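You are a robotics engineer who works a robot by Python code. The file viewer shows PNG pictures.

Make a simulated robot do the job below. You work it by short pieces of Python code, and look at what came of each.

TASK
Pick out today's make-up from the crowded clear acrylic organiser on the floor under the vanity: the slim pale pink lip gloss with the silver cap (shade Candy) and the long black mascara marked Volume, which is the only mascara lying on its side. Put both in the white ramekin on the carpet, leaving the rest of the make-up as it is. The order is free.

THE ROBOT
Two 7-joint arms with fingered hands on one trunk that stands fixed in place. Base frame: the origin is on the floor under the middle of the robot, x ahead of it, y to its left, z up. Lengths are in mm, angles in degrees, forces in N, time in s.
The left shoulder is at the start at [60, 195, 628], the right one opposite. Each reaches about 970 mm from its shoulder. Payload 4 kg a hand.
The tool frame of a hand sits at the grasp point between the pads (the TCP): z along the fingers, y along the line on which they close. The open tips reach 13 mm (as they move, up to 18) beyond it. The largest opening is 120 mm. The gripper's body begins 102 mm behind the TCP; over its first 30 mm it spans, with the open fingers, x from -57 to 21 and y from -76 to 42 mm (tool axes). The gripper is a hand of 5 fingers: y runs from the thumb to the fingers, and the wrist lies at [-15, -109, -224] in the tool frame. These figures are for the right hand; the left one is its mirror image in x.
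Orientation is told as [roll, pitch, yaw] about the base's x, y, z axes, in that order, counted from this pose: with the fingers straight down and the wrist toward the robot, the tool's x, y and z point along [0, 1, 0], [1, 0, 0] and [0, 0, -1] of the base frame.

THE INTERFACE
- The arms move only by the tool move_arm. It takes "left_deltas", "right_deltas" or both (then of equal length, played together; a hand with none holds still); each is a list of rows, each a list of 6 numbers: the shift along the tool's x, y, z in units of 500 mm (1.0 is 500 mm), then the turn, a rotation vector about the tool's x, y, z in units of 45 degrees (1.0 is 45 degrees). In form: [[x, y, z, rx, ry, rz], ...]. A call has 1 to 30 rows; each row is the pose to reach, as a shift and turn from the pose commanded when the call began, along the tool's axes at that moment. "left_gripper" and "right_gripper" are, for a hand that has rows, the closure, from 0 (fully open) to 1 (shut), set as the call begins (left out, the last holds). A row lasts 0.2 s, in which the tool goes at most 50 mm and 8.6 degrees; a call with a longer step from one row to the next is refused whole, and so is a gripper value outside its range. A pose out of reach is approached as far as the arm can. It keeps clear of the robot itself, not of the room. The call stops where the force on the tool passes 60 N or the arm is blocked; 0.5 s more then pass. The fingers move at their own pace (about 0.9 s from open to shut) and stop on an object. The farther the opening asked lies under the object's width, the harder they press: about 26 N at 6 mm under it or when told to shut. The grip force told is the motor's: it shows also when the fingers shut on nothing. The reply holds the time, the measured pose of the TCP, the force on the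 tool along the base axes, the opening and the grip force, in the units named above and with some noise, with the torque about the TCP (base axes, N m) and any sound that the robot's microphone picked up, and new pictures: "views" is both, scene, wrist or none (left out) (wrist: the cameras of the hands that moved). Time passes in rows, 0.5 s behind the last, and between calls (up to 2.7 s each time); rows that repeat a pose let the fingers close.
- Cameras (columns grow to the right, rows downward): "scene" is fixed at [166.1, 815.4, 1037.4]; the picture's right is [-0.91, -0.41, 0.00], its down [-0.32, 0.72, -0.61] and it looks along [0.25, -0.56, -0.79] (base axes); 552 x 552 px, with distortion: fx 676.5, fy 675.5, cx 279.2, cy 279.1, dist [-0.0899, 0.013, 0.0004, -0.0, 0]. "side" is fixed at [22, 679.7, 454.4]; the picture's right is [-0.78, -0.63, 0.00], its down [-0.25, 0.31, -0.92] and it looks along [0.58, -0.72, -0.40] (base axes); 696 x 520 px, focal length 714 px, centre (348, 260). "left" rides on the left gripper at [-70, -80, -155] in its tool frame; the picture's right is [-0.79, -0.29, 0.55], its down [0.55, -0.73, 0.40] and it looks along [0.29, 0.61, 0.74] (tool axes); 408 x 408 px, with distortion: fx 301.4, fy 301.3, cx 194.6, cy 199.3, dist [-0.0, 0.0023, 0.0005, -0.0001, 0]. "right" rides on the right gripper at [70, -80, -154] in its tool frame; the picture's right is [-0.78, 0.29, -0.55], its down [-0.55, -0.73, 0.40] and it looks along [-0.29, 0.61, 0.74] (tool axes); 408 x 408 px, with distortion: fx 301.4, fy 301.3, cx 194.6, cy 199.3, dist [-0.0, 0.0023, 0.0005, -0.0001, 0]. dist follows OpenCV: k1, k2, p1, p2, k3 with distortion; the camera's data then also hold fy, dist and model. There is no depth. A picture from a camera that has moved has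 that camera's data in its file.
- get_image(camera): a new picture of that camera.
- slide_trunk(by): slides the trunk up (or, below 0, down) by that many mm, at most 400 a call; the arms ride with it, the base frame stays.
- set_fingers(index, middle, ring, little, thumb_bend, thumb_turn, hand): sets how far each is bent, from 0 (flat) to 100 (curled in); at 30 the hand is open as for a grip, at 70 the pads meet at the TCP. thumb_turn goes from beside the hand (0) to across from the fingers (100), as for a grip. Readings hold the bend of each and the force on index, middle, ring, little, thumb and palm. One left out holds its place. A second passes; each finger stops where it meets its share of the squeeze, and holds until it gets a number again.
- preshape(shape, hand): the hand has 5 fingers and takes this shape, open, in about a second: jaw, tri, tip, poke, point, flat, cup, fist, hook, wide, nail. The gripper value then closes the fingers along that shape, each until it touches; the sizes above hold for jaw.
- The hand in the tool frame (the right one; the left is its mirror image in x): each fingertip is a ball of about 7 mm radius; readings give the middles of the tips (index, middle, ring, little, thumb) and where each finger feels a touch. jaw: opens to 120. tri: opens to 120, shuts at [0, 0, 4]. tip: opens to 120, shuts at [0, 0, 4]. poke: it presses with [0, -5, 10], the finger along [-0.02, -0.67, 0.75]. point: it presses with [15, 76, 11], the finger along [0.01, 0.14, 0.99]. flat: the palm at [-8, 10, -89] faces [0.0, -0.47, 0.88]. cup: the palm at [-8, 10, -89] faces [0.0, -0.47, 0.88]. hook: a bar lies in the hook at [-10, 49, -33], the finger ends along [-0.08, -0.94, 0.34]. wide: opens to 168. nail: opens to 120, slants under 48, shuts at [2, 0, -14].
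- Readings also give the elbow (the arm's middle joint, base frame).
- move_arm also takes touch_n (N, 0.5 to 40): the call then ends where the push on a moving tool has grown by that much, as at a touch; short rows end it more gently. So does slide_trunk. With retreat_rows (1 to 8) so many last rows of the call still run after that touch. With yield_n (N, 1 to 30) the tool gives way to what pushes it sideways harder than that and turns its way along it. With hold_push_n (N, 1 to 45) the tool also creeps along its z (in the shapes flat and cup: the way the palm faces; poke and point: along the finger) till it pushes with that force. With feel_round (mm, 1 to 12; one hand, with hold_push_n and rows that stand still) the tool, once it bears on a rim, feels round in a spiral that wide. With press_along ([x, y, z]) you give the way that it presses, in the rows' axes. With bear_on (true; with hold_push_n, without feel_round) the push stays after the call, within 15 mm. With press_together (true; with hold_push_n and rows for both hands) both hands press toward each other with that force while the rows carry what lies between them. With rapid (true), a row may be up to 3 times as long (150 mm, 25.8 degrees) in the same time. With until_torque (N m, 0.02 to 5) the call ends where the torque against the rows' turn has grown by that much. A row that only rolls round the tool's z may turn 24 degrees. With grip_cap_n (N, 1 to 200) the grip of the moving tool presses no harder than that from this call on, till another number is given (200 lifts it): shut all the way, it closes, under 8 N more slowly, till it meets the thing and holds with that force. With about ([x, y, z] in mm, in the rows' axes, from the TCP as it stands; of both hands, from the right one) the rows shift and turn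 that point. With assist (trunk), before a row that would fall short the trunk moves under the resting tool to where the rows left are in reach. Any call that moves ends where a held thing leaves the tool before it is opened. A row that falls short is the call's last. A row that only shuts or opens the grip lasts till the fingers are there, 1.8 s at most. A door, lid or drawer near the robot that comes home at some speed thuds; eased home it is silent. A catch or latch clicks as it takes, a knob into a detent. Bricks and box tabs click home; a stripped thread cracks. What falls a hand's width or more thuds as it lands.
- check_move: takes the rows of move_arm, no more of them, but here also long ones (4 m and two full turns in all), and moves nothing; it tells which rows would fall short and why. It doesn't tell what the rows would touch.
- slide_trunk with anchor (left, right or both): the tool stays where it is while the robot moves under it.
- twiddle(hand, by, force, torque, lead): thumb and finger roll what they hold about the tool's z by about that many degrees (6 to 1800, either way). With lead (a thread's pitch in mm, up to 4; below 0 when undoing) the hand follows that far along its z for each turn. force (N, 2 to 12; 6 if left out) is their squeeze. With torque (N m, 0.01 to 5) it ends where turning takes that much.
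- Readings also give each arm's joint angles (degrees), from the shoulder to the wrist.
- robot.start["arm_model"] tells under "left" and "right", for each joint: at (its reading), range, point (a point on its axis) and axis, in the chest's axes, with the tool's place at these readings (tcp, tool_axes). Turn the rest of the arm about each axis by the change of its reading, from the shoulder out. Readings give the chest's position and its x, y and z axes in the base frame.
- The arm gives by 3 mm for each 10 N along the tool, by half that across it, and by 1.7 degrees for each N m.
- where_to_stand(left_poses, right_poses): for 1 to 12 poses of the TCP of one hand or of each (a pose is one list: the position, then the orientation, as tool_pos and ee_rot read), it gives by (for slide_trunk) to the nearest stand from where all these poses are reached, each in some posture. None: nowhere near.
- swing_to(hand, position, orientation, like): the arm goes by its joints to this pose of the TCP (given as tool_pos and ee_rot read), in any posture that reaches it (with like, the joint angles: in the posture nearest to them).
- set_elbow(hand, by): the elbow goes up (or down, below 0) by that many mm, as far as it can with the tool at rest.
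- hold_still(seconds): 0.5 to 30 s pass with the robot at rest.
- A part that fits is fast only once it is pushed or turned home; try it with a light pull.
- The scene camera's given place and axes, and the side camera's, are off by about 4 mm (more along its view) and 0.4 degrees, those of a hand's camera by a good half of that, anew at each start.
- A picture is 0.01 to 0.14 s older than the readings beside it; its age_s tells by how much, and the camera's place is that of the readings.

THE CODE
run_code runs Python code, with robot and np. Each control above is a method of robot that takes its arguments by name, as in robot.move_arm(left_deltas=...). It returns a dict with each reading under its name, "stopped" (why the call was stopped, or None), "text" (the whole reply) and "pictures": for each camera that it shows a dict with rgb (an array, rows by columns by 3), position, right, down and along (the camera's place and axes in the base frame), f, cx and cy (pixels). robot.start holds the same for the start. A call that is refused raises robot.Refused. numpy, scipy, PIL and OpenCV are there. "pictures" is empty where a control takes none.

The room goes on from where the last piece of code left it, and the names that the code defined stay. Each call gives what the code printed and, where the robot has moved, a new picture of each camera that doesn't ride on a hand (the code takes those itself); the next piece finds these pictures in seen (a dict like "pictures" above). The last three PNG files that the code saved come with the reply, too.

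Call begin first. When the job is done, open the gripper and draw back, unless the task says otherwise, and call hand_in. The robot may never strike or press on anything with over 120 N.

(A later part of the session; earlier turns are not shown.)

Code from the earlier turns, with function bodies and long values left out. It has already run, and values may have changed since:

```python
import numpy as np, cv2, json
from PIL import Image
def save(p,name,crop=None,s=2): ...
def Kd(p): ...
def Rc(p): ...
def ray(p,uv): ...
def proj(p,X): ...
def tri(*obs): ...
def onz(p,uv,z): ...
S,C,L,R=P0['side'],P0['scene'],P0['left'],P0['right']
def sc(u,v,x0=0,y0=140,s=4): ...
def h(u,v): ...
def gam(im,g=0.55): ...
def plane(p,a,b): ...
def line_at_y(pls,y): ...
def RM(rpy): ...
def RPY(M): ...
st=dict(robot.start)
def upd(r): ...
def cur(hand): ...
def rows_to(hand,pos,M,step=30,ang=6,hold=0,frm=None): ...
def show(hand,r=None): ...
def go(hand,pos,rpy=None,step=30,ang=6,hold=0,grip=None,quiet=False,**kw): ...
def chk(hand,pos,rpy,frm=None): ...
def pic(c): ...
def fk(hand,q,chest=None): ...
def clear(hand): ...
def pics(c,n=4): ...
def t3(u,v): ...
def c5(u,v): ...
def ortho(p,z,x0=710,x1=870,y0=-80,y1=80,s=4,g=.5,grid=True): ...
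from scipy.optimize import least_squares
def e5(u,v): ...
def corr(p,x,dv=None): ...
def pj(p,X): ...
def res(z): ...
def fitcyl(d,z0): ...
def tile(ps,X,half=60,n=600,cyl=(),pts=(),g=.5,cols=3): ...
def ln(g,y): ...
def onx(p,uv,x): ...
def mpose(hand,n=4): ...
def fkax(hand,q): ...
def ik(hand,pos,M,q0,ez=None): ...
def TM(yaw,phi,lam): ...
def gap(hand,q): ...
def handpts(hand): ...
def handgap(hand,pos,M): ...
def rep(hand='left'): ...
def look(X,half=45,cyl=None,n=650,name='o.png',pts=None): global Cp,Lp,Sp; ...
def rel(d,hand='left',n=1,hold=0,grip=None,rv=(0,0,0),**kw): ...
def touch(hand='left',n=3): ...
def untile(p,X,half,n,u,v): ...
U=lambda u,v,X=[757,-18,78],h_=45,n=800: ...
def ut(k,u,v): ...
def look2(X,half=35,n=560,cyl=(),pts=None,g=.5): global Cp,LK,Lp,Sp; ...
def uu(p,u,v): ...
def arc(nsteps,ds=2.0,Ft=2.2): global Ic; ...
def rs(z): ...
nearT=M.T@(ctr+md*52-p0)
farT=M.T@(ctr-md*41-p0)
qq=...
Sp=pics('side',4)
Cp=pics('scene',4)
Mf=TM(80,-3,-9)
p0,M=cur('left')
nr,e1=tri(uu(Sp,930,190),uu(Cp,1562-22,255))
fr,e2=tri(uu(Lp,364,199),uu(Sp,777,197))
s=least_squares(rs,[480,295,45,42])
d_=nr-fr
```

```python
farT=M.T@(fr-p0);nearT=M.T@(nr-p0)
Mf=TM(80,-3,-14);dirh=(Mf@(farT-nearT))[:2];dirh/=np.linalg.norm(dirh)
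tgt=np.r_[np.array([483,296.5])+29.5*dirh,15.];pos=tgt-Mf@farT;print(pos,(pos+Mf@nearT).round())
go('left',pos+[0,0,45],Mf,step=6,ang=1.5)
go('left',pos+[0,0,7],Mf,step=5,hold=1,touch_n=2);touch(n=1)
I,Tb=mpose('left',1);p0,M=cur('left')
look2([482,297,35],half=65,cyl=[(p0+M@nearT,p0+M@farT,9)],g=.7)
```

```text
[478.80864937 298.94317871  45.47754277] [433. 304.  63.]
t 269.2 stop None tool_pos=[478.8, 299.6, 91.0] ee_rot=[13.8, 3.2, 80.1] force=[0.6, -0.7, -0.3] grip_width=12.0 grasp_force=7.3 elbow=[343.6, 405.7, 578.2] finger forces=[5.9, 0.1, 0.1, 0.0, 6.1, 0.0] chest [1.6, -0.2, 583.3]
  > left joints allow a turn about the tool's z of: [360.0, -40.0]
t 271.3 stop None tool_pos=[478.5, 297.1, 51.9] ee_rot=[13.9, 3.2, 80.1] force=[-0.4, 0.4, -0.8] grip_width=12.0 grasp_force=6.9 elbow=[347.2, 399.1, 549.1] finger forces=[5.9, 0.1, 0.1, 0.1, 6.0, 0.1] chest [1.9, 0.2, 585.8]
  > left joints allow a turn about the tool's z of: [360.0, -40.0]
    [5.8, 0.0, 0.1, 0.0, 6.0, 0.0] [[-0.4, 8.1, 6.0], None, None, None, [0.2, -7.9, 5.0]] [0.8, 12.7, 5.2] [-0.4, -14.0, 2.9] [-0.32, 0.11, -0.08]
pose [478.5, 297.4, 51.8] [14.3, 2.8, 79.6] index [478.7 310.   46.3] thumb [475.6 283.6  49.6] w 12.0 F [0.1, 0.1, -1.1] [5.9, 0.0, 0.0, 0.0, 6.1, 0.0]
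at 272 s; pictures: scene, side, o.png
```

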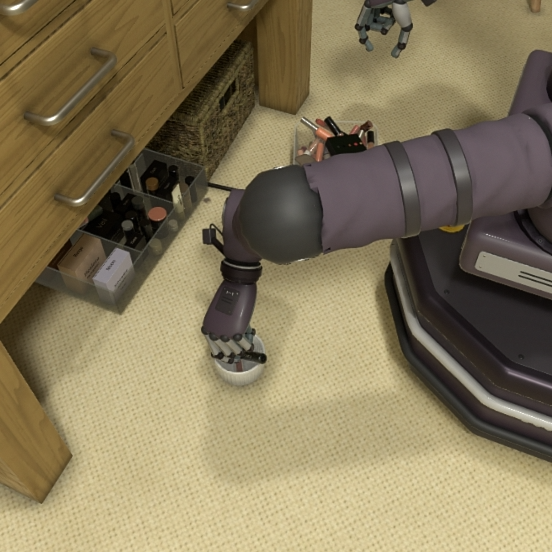

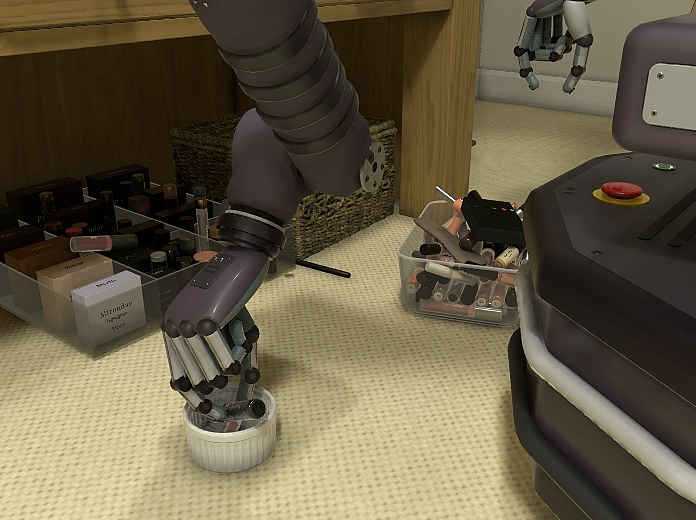

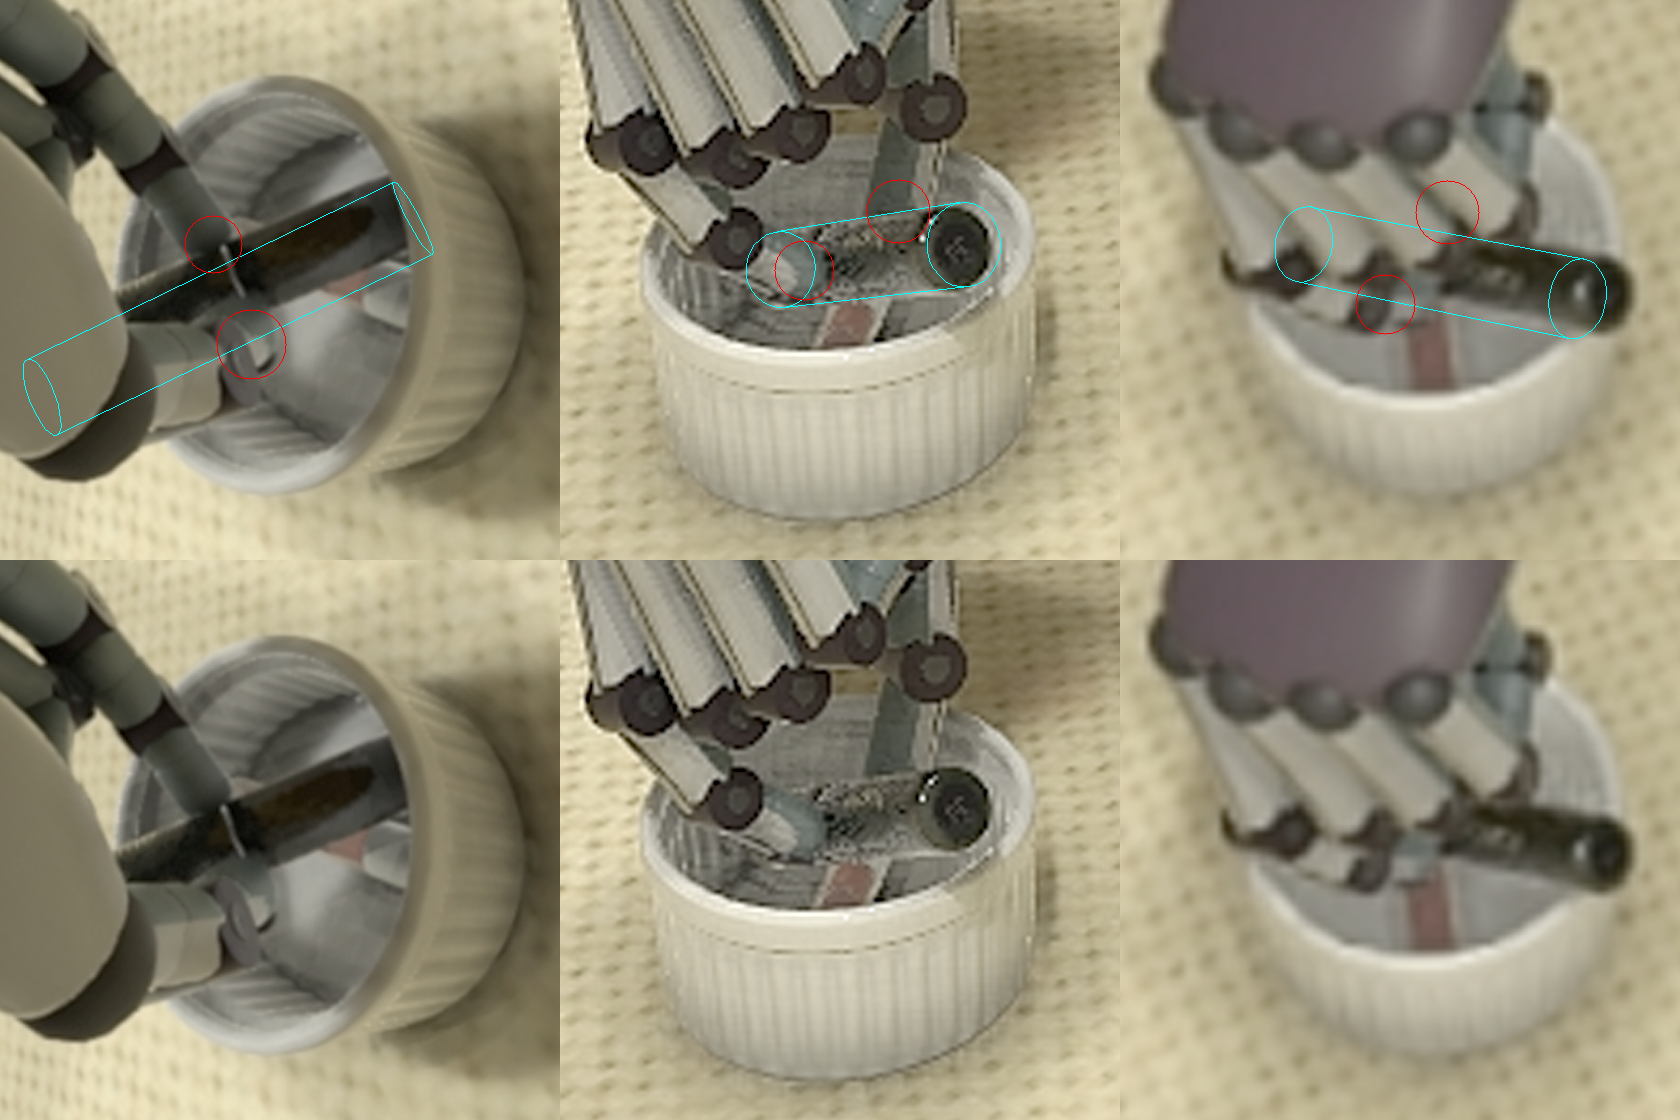

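```python
for i in range(9):
    r=rel((0,0,-1.3),n=1,hold=3)
    if r['left_mean force'][2]>0.9 or np.linalg.norm(r['left_mean force'])>1.5:break
print(r['left_mean force'])
r=rel((0,0,0),hold=4,grip=0.8)
I,Tb=mpose('left',1);p0,M=cur('left')
look2([482,297,35],half=65,g=.7)
```

```text
[480.2, 298.5, 52.2] F [-0.2, 0.2, -1.1] ff [5.9, 0.1, 0.1, 0.1, 6.0, 0.0] w 12.0 g 6.8  []
[478.3, 298.4, 50.4] F [0.2, -0.9, 0.2] ff [5.8, 0.0, 0.0, 0.0, 6.1, 0.0] w 12.0 g 6.9  []
[479.7, 299.1, 48.9] F [-0.3, 0.4, -1.1] ff [5.9, 0.0, 0.0, 0.1, 6.1, 0.1] w 12.0 g 6.5  []
[479.0, 298.0, 47.5] F [-0.4, 0.3, 0.0] ff [5.9, 0.1, 0.0, 0.0, 6.1, 0.1] w 12.0 g 6.2  []
[478.3, 299.5, 46.4] F [0.0, -0.5, 1.3] ff [6.4, 0.0, 0.0, 0.1, 6.2, 0.0] w 12.0 g 7.0  []
[479.1, 298.3, 45.8] F [0.4, 0.5, 3.1] ff [6.9, 0.0, 0.0, 0.0, 7.0, 0.0] w 12.0 g 7.0  []
[1.0, 0.11, 2.87]
[479.6, 298.0, 44.6] F [0.3, -0.2, 0.5] ff [0.0, 0.1, 0.1, 0.0, 0.0, 0.1] w 23.1 g 0.0  []
pose [479.5, 297.9, 44.5] [14.3, 2.8, 79.6] index [482.3 316.1  38.9] thumb [473.9 278.1  41.8] w 23.1 F [-0.2, 0.0, 0.6] [0.0, 0.0, 0.1, 0.0, 0.1, 0.0]
at 280 s; pictures: scene, side, o.png
```

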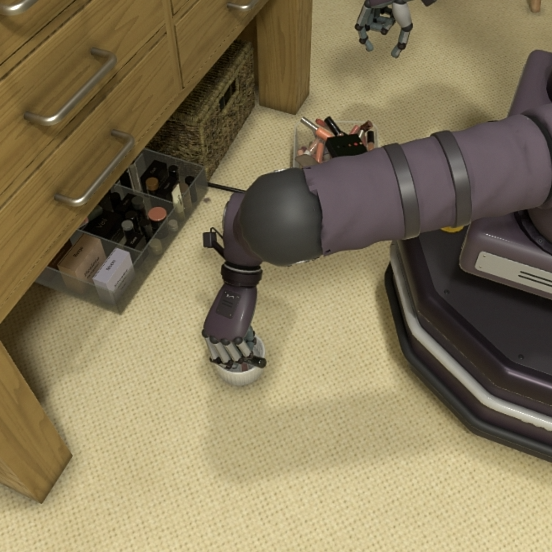

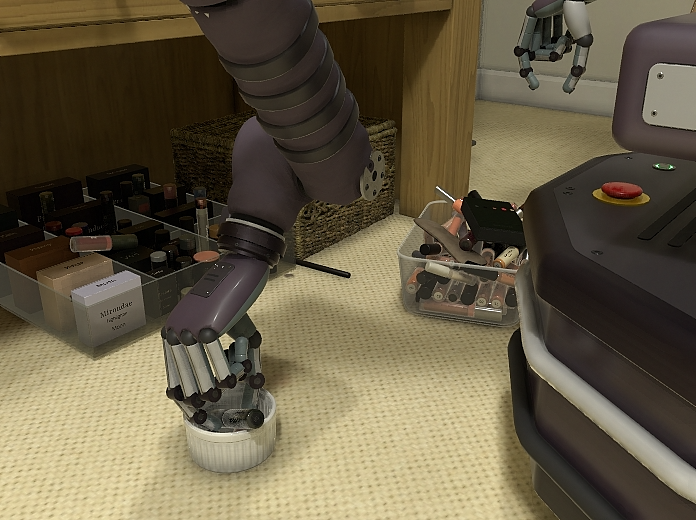

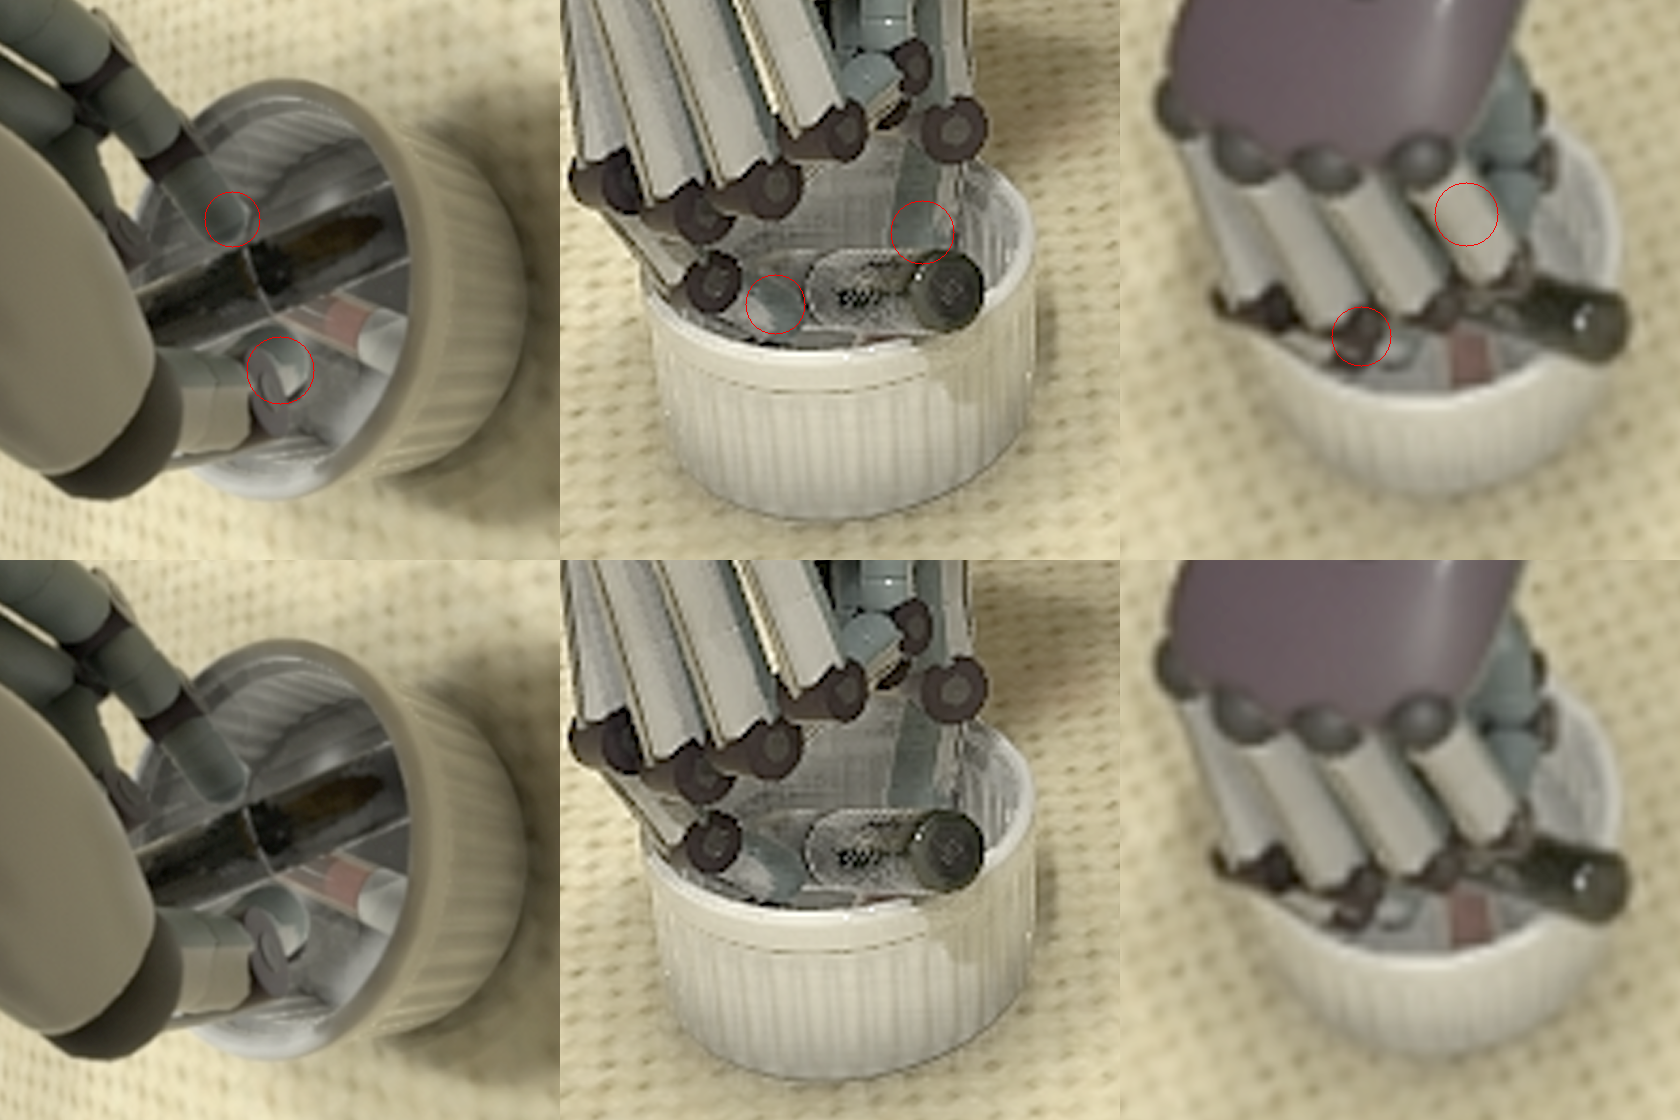

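```python
r=rel((0,0,20),n=5)
r=rel((0,0,50),n=5,hold=1)
go('left',[500,270,140],TM(45,0,-15),step=12,ang=3,hold=1);rep()
La=pics('left',4)
go('left',[540,150,230],TM(25,0,-10),step=15,ang=3,grip=0.3,hold=1);rep()
r=upd(robot.hold_still(seconds=4));print(r['stopped'])
Sp=pics('side',6);Cp=pics('scene',6)
Image.fromarray(tile([La,Sp,Cp],[478,297,35],65,560,g=.6)).save('o.png')
a_=cv2.resize(gam(S['rgb'],.6)[150:370,0:360],None,fx=3,fy=3,interpolation=cv2.INTER_CUBIC);b_=cv2.resize(gam(Sp['rgb'],.6)[150:370,0:360],None,fx=3,fy=3,interpolation=cv2.INTER_CUBIC)
Image.fromarray(np.vstack([a_,b_])).save('p.png')
```

```text
[478.7, 298.2, 64.5] F [-0.7, 0.7, -0.3] ff [0.0, 0.1, 0.0, 0.1, 0.1, 0.0] w 23.1 g 0.1  []
[478.8, 298.9, 115.1] F [-0.1, -0.5, 0.2] ff [0.0, 0.0, 0.0, 0.1, 0.0, 0.0] w 23.1 g 0.0  []
t 286.1 stop None tool_pos=[499.7, 270.3, 140.0] ee_rot=[14.8, -0.3, 45.3] force=[-0.5, 0.3, -0.8] grip_width=23.1 grasp_force=0.0 elbow=[347.4, 394.9, 626.4] finger forces=[0.0, 0.0, 0.0, 0.0, 0.1, 0.1] chest [0.8, -0.2, 586.4]
  > left joints allow a turn about the tool's z of: [360.0, -60.0]
q [33.1, 67.0, 20.9, 122.2, -129.9, 77.7, 138.8] gap (155, 148, 366) hand (305, 279)
t 288.8 stop None tool_pos=[539.4, 148.9, 229.0] ee_rot=[10.0, 0.3, 24.8] force=[-0.2, 0.0, -0.3] grip_width=84.8 grasp_force=0.1 elbow=[357.7, 357.2, 682.3] finger forces=[0.1, 0.0, 0.1, 0.1, 0.0, 0.0] chest [0.6, 0.3, 584.4]
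  > left joints allow a turn about the tool's z of: [360.0, -60.0]
q [24.6, 60.2, 29.4, 127.6, -128.6, 73.8, 128.0] gap (128, 158, 348) hand (290, 244)
None
at 293 s; pictures: scene, side, o.png, p.png
```

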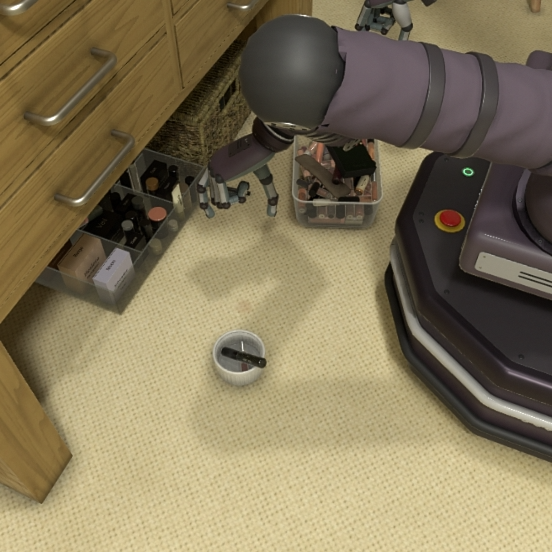

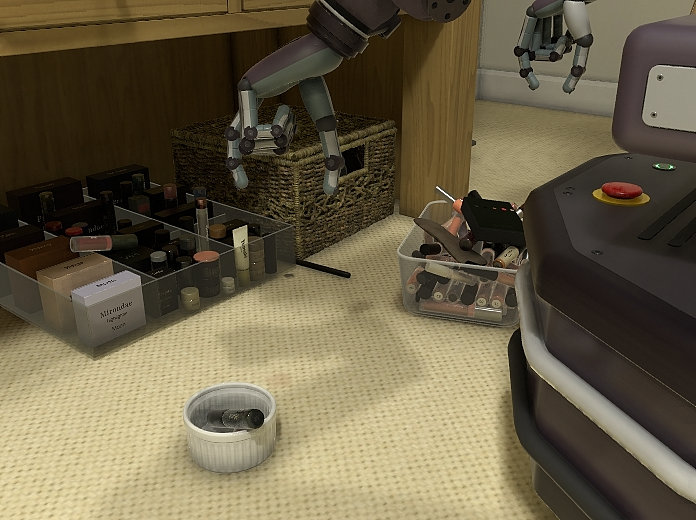

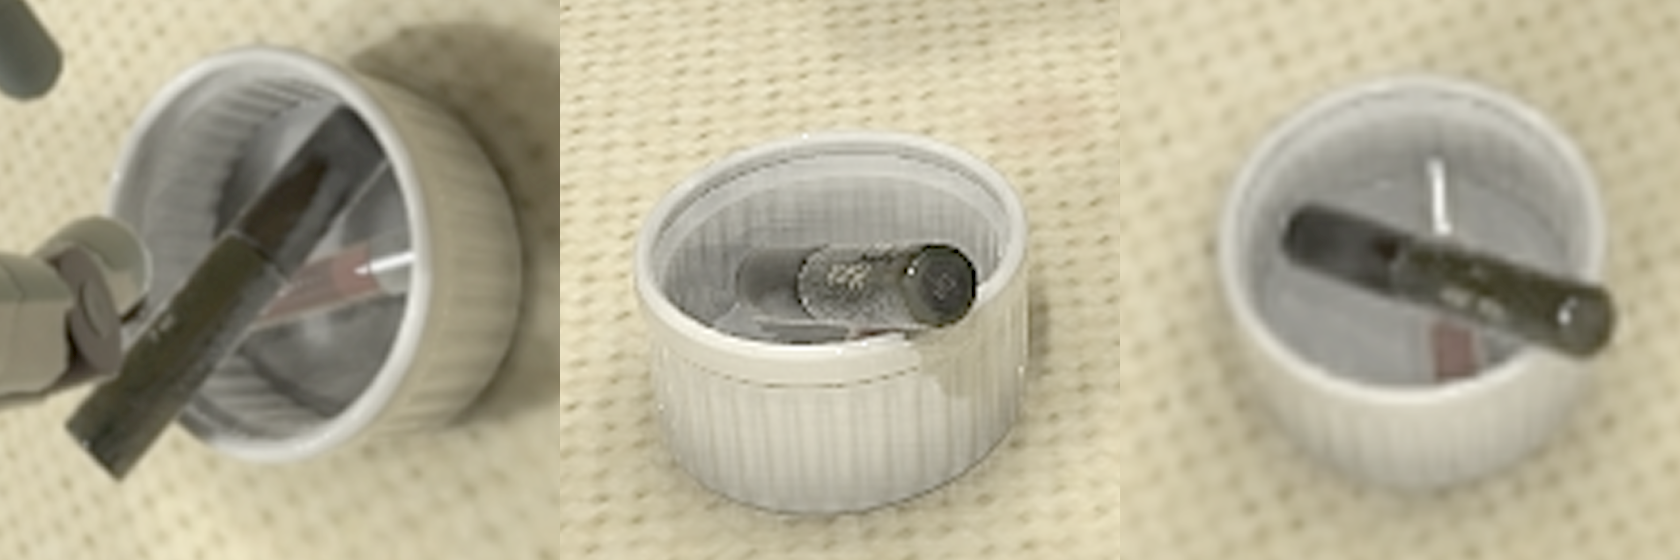

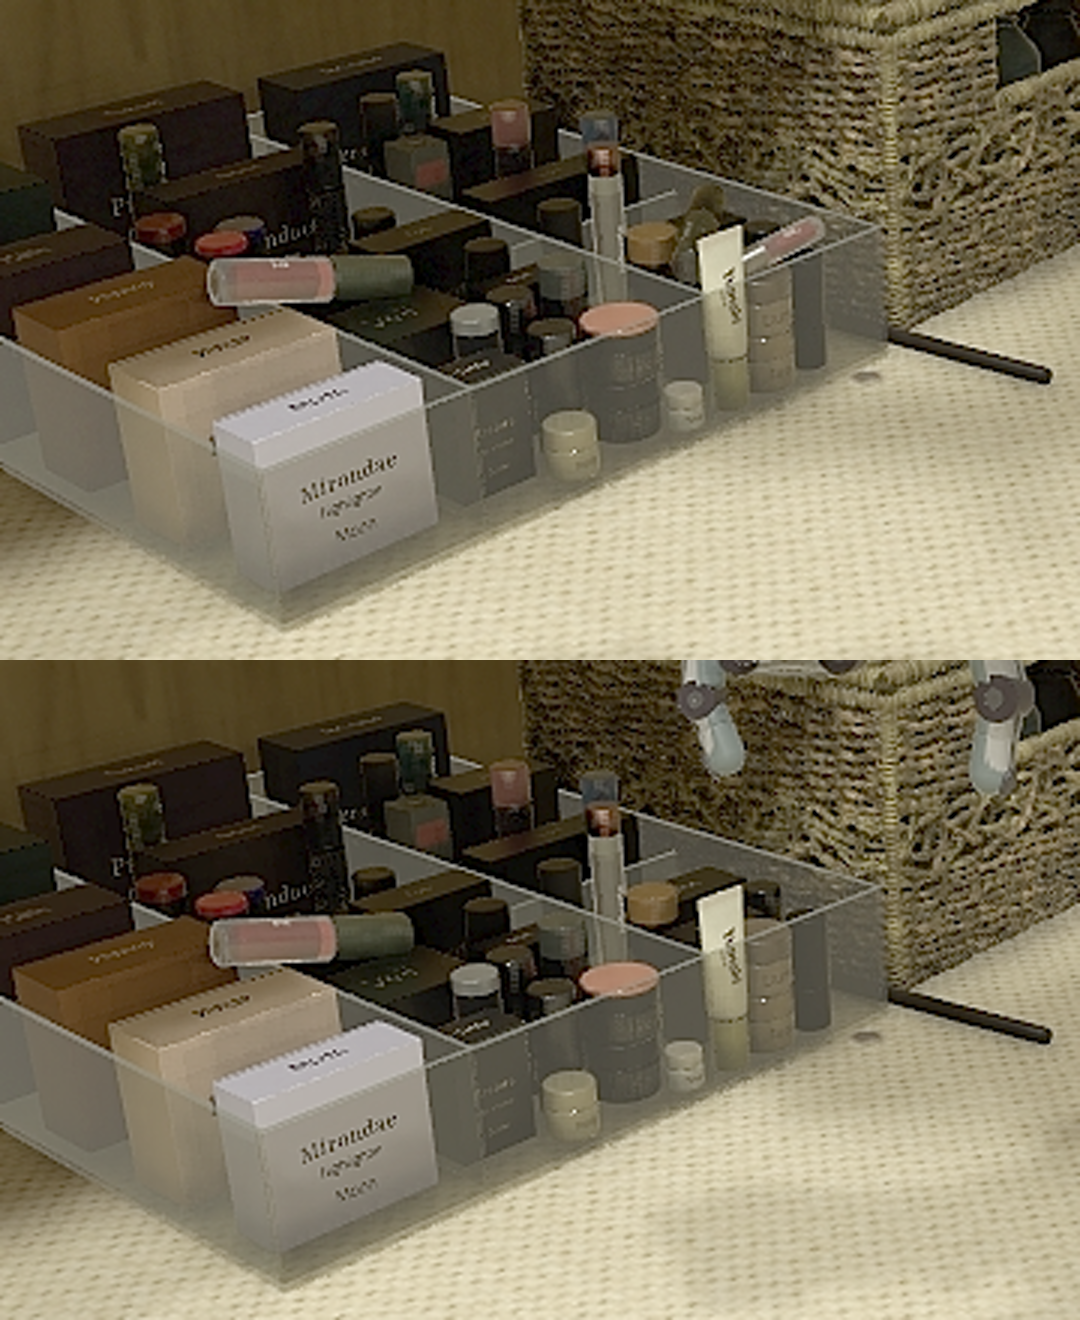

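```python
Mv=TM(35,-28,-5)
chk('left',[465,395,150],Mv)
r=robot.check_move(left_deltas=rows_to('left',[465,395,150],Mv,45,8))
if 'every row is in reach' in r['text']:
    go('left',[465,395,150],Mv,step=15,ang=3,grip=0.7);rep()
    go('left',[462,398,95],Mv,step=10,hold=2);rep()
    La=pics('left',6)
    Image.fromarray(tile([La],[470,299,42],45,900,g=.55)).save('o.png')
```

```text
every row is in reach
left fingertips at the last pose, as now bent (base frame): [[499.0, 419.0, 123.0], [480.0, 409.0, 204.0], [474.0, 422.0, 215.0], [470.0, 436.0, 223.0], [428.0, 369.0, 171.0]]
t 296.8 stop None tool_pos=[465.1, 394.4, 151.0] ee_rot=[4.7, 27.7, 35.0] force=[-0.1, 1.4, 0.3] grip_width=34.9 grasp_force=0.1 elbow=[258.4, 469.5, 689.2] finger forces=[0.1, 0.0, 0.1, 0.0, 0.1, 0.0] chest [0.4, 0.4, 584.2]
  > left joints allow a turn about the tool's z of: [30.0, -150.0]
q [51.3, 51.3, 21.9, 115.3, -105.0, 35.6, 91.2] gap (128, 89, 537) hand (469, 408)
t 298.4 stop None tool_pos=[460.7, 399.4, 94.8] ee_rot=[4.9, 28.0, 35.1] force=[-0.5, -0.1, 0.2] grip_width=34.9 grasp_force=0.0 elbow=[265.6, 478.2, 638.6] finger forces=[0.1, 0.0, 0.1, 0.1, 0.0, 0.0] chest [1.4, 0.5, 579.7]
  > left joints allow a turn about the tool's z of: [20.0, -140.0]
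q [52.6, 58.9, 20.0, 110.0, -111.4, 35.2, 93.6] gap (131, 113, 530) hand (461, 386)
at 298 s; pictures: scene, side, o.png
```

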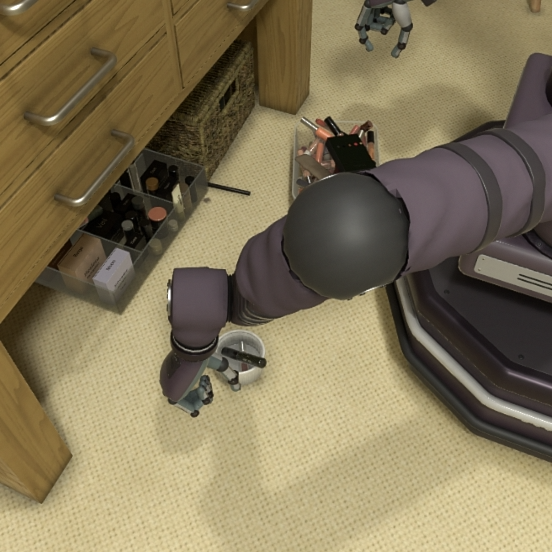

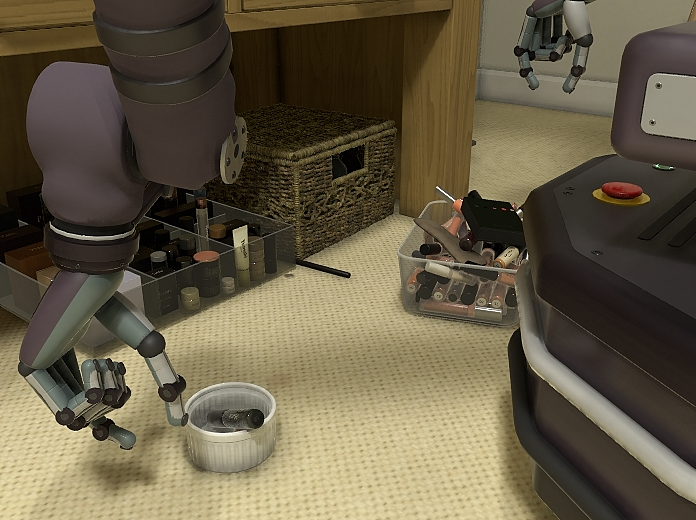

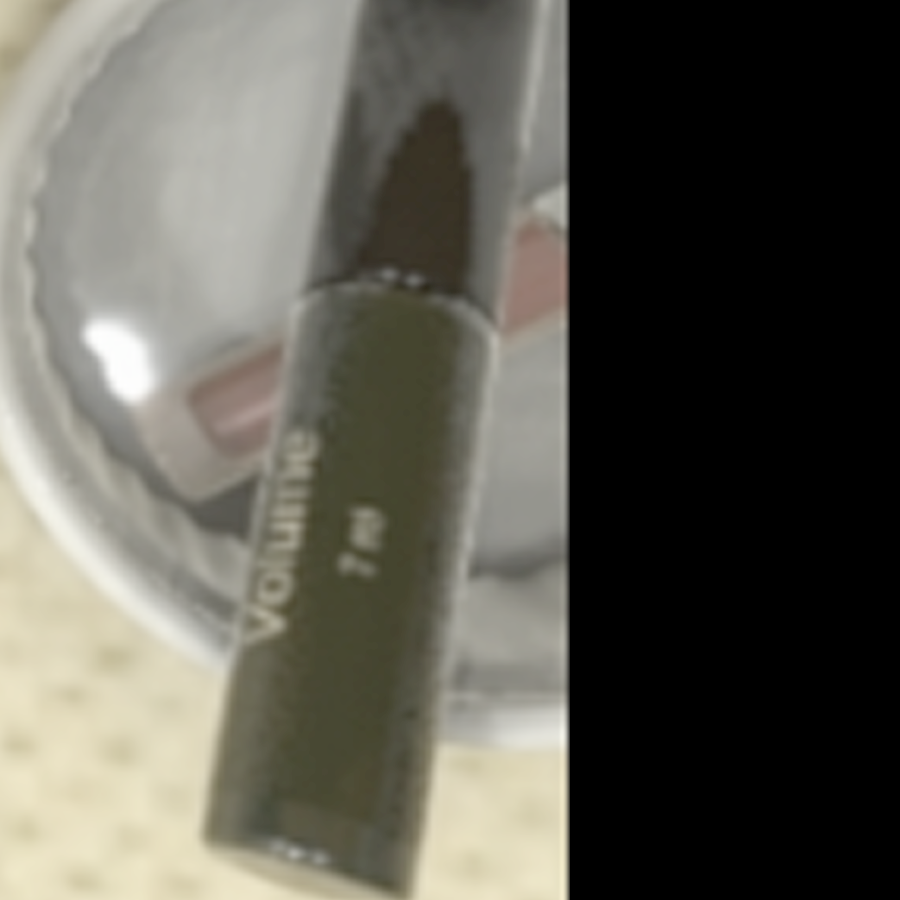

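```python
go('left',[460,395,170],TM(33,-20,-5),step=15,ang=3);rep()
go('left',[480,250,280],TM(25,-5,-12),step=18,ang=3,grip=0.0,hold=2);rep()
r=upd(robot.move_arm(right_deltas=[[0]*6]*4,right_gripper=0.0))
r=upd(robot.hold_still(seconds=5));show('left',r)
S4=pics('side',6)
Image.fromarray(tile([Sp,S4],[478,297,35],65,600,g=.6)).save('o.png')
```

```text
t 300.2 stop None tool_pos=[460.7, 394.5, 169.1] ee_rot=[5.2, 20.1, 33.0] force=[0.7, -0.3, -0.2] grip_width=34.9 grasp_force=0.0 elbow=[234.2, 481.6, 700.8] finger forces=[0.0, 0.0, 0.0, 0.0, 0.0, 0.0] chest [1.4, 0.4, 579.7]
  > left joints allow a turn about the tool's z of: [340.0, -160.0]
q [55.4, 47.7, 23.7, 122.8, -123.3, 38.1, 104.2] gap (159, 120, 539) hand (474, 422)
t 302.9 stop None tool_pos=[480.6, 250.5, 280.9] ee_rot=[12.0, 5.1, 24.7] force=[0.6, -0.3, 1.2] grip_width=119.2 grasp_force=0.1 elbow=[272.2, 418.6, 760.2] finger forces=[0.0, 0.0, 0.0, 0.0, 0.1, 0.0] chest [0.8, -0.5, 582.4]
  > left joints allow a turn about the tool's z of: [60.0, -180.0]
q [39.5, 41.8, 33.2, 140.6, -126.3, 63.8, 119.4] gap (171, 135, 460) hand (412, 361)
t 309.8 stop None tool_pos=[481.2, 249.8, 280.9] ee_rot=[12.0, 5.2, 24.8] force=[-0.3, 0.0, 0.3] grip_width=119.2 grasp_force=0.0 elbow=[272.0, 419.0, 758.5] finger forces=[0.1, 0.0, 0.0, 0.0, 0.1, 0.1] chest [0.8, -0.5, 582.4]
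at 310 s; pictures: scene, side, o.png
```

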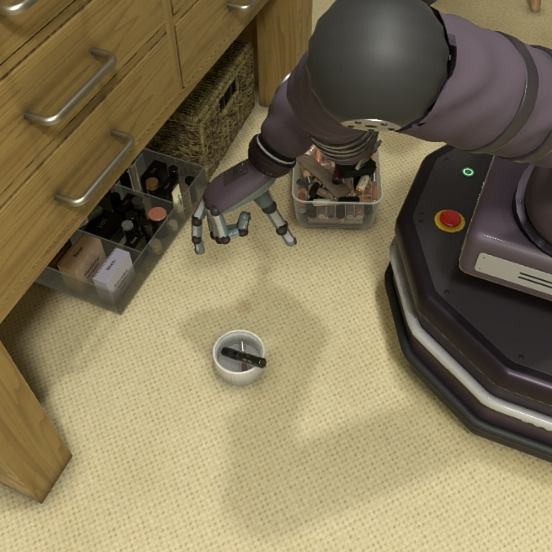

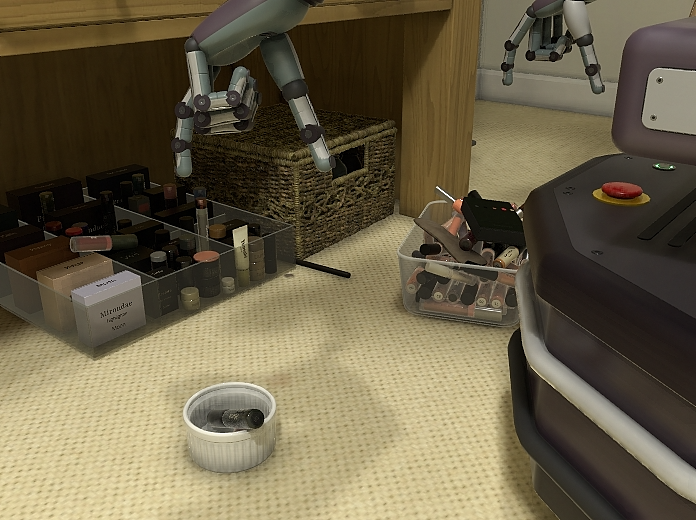

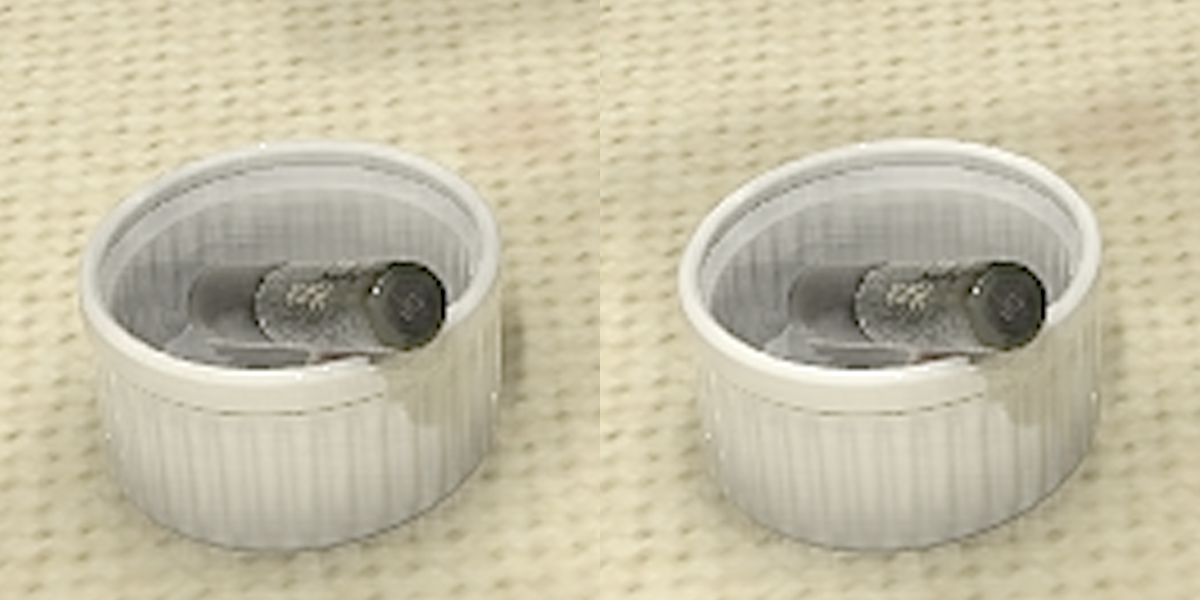

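Request:
hand_in()

```text
Handed in.
```

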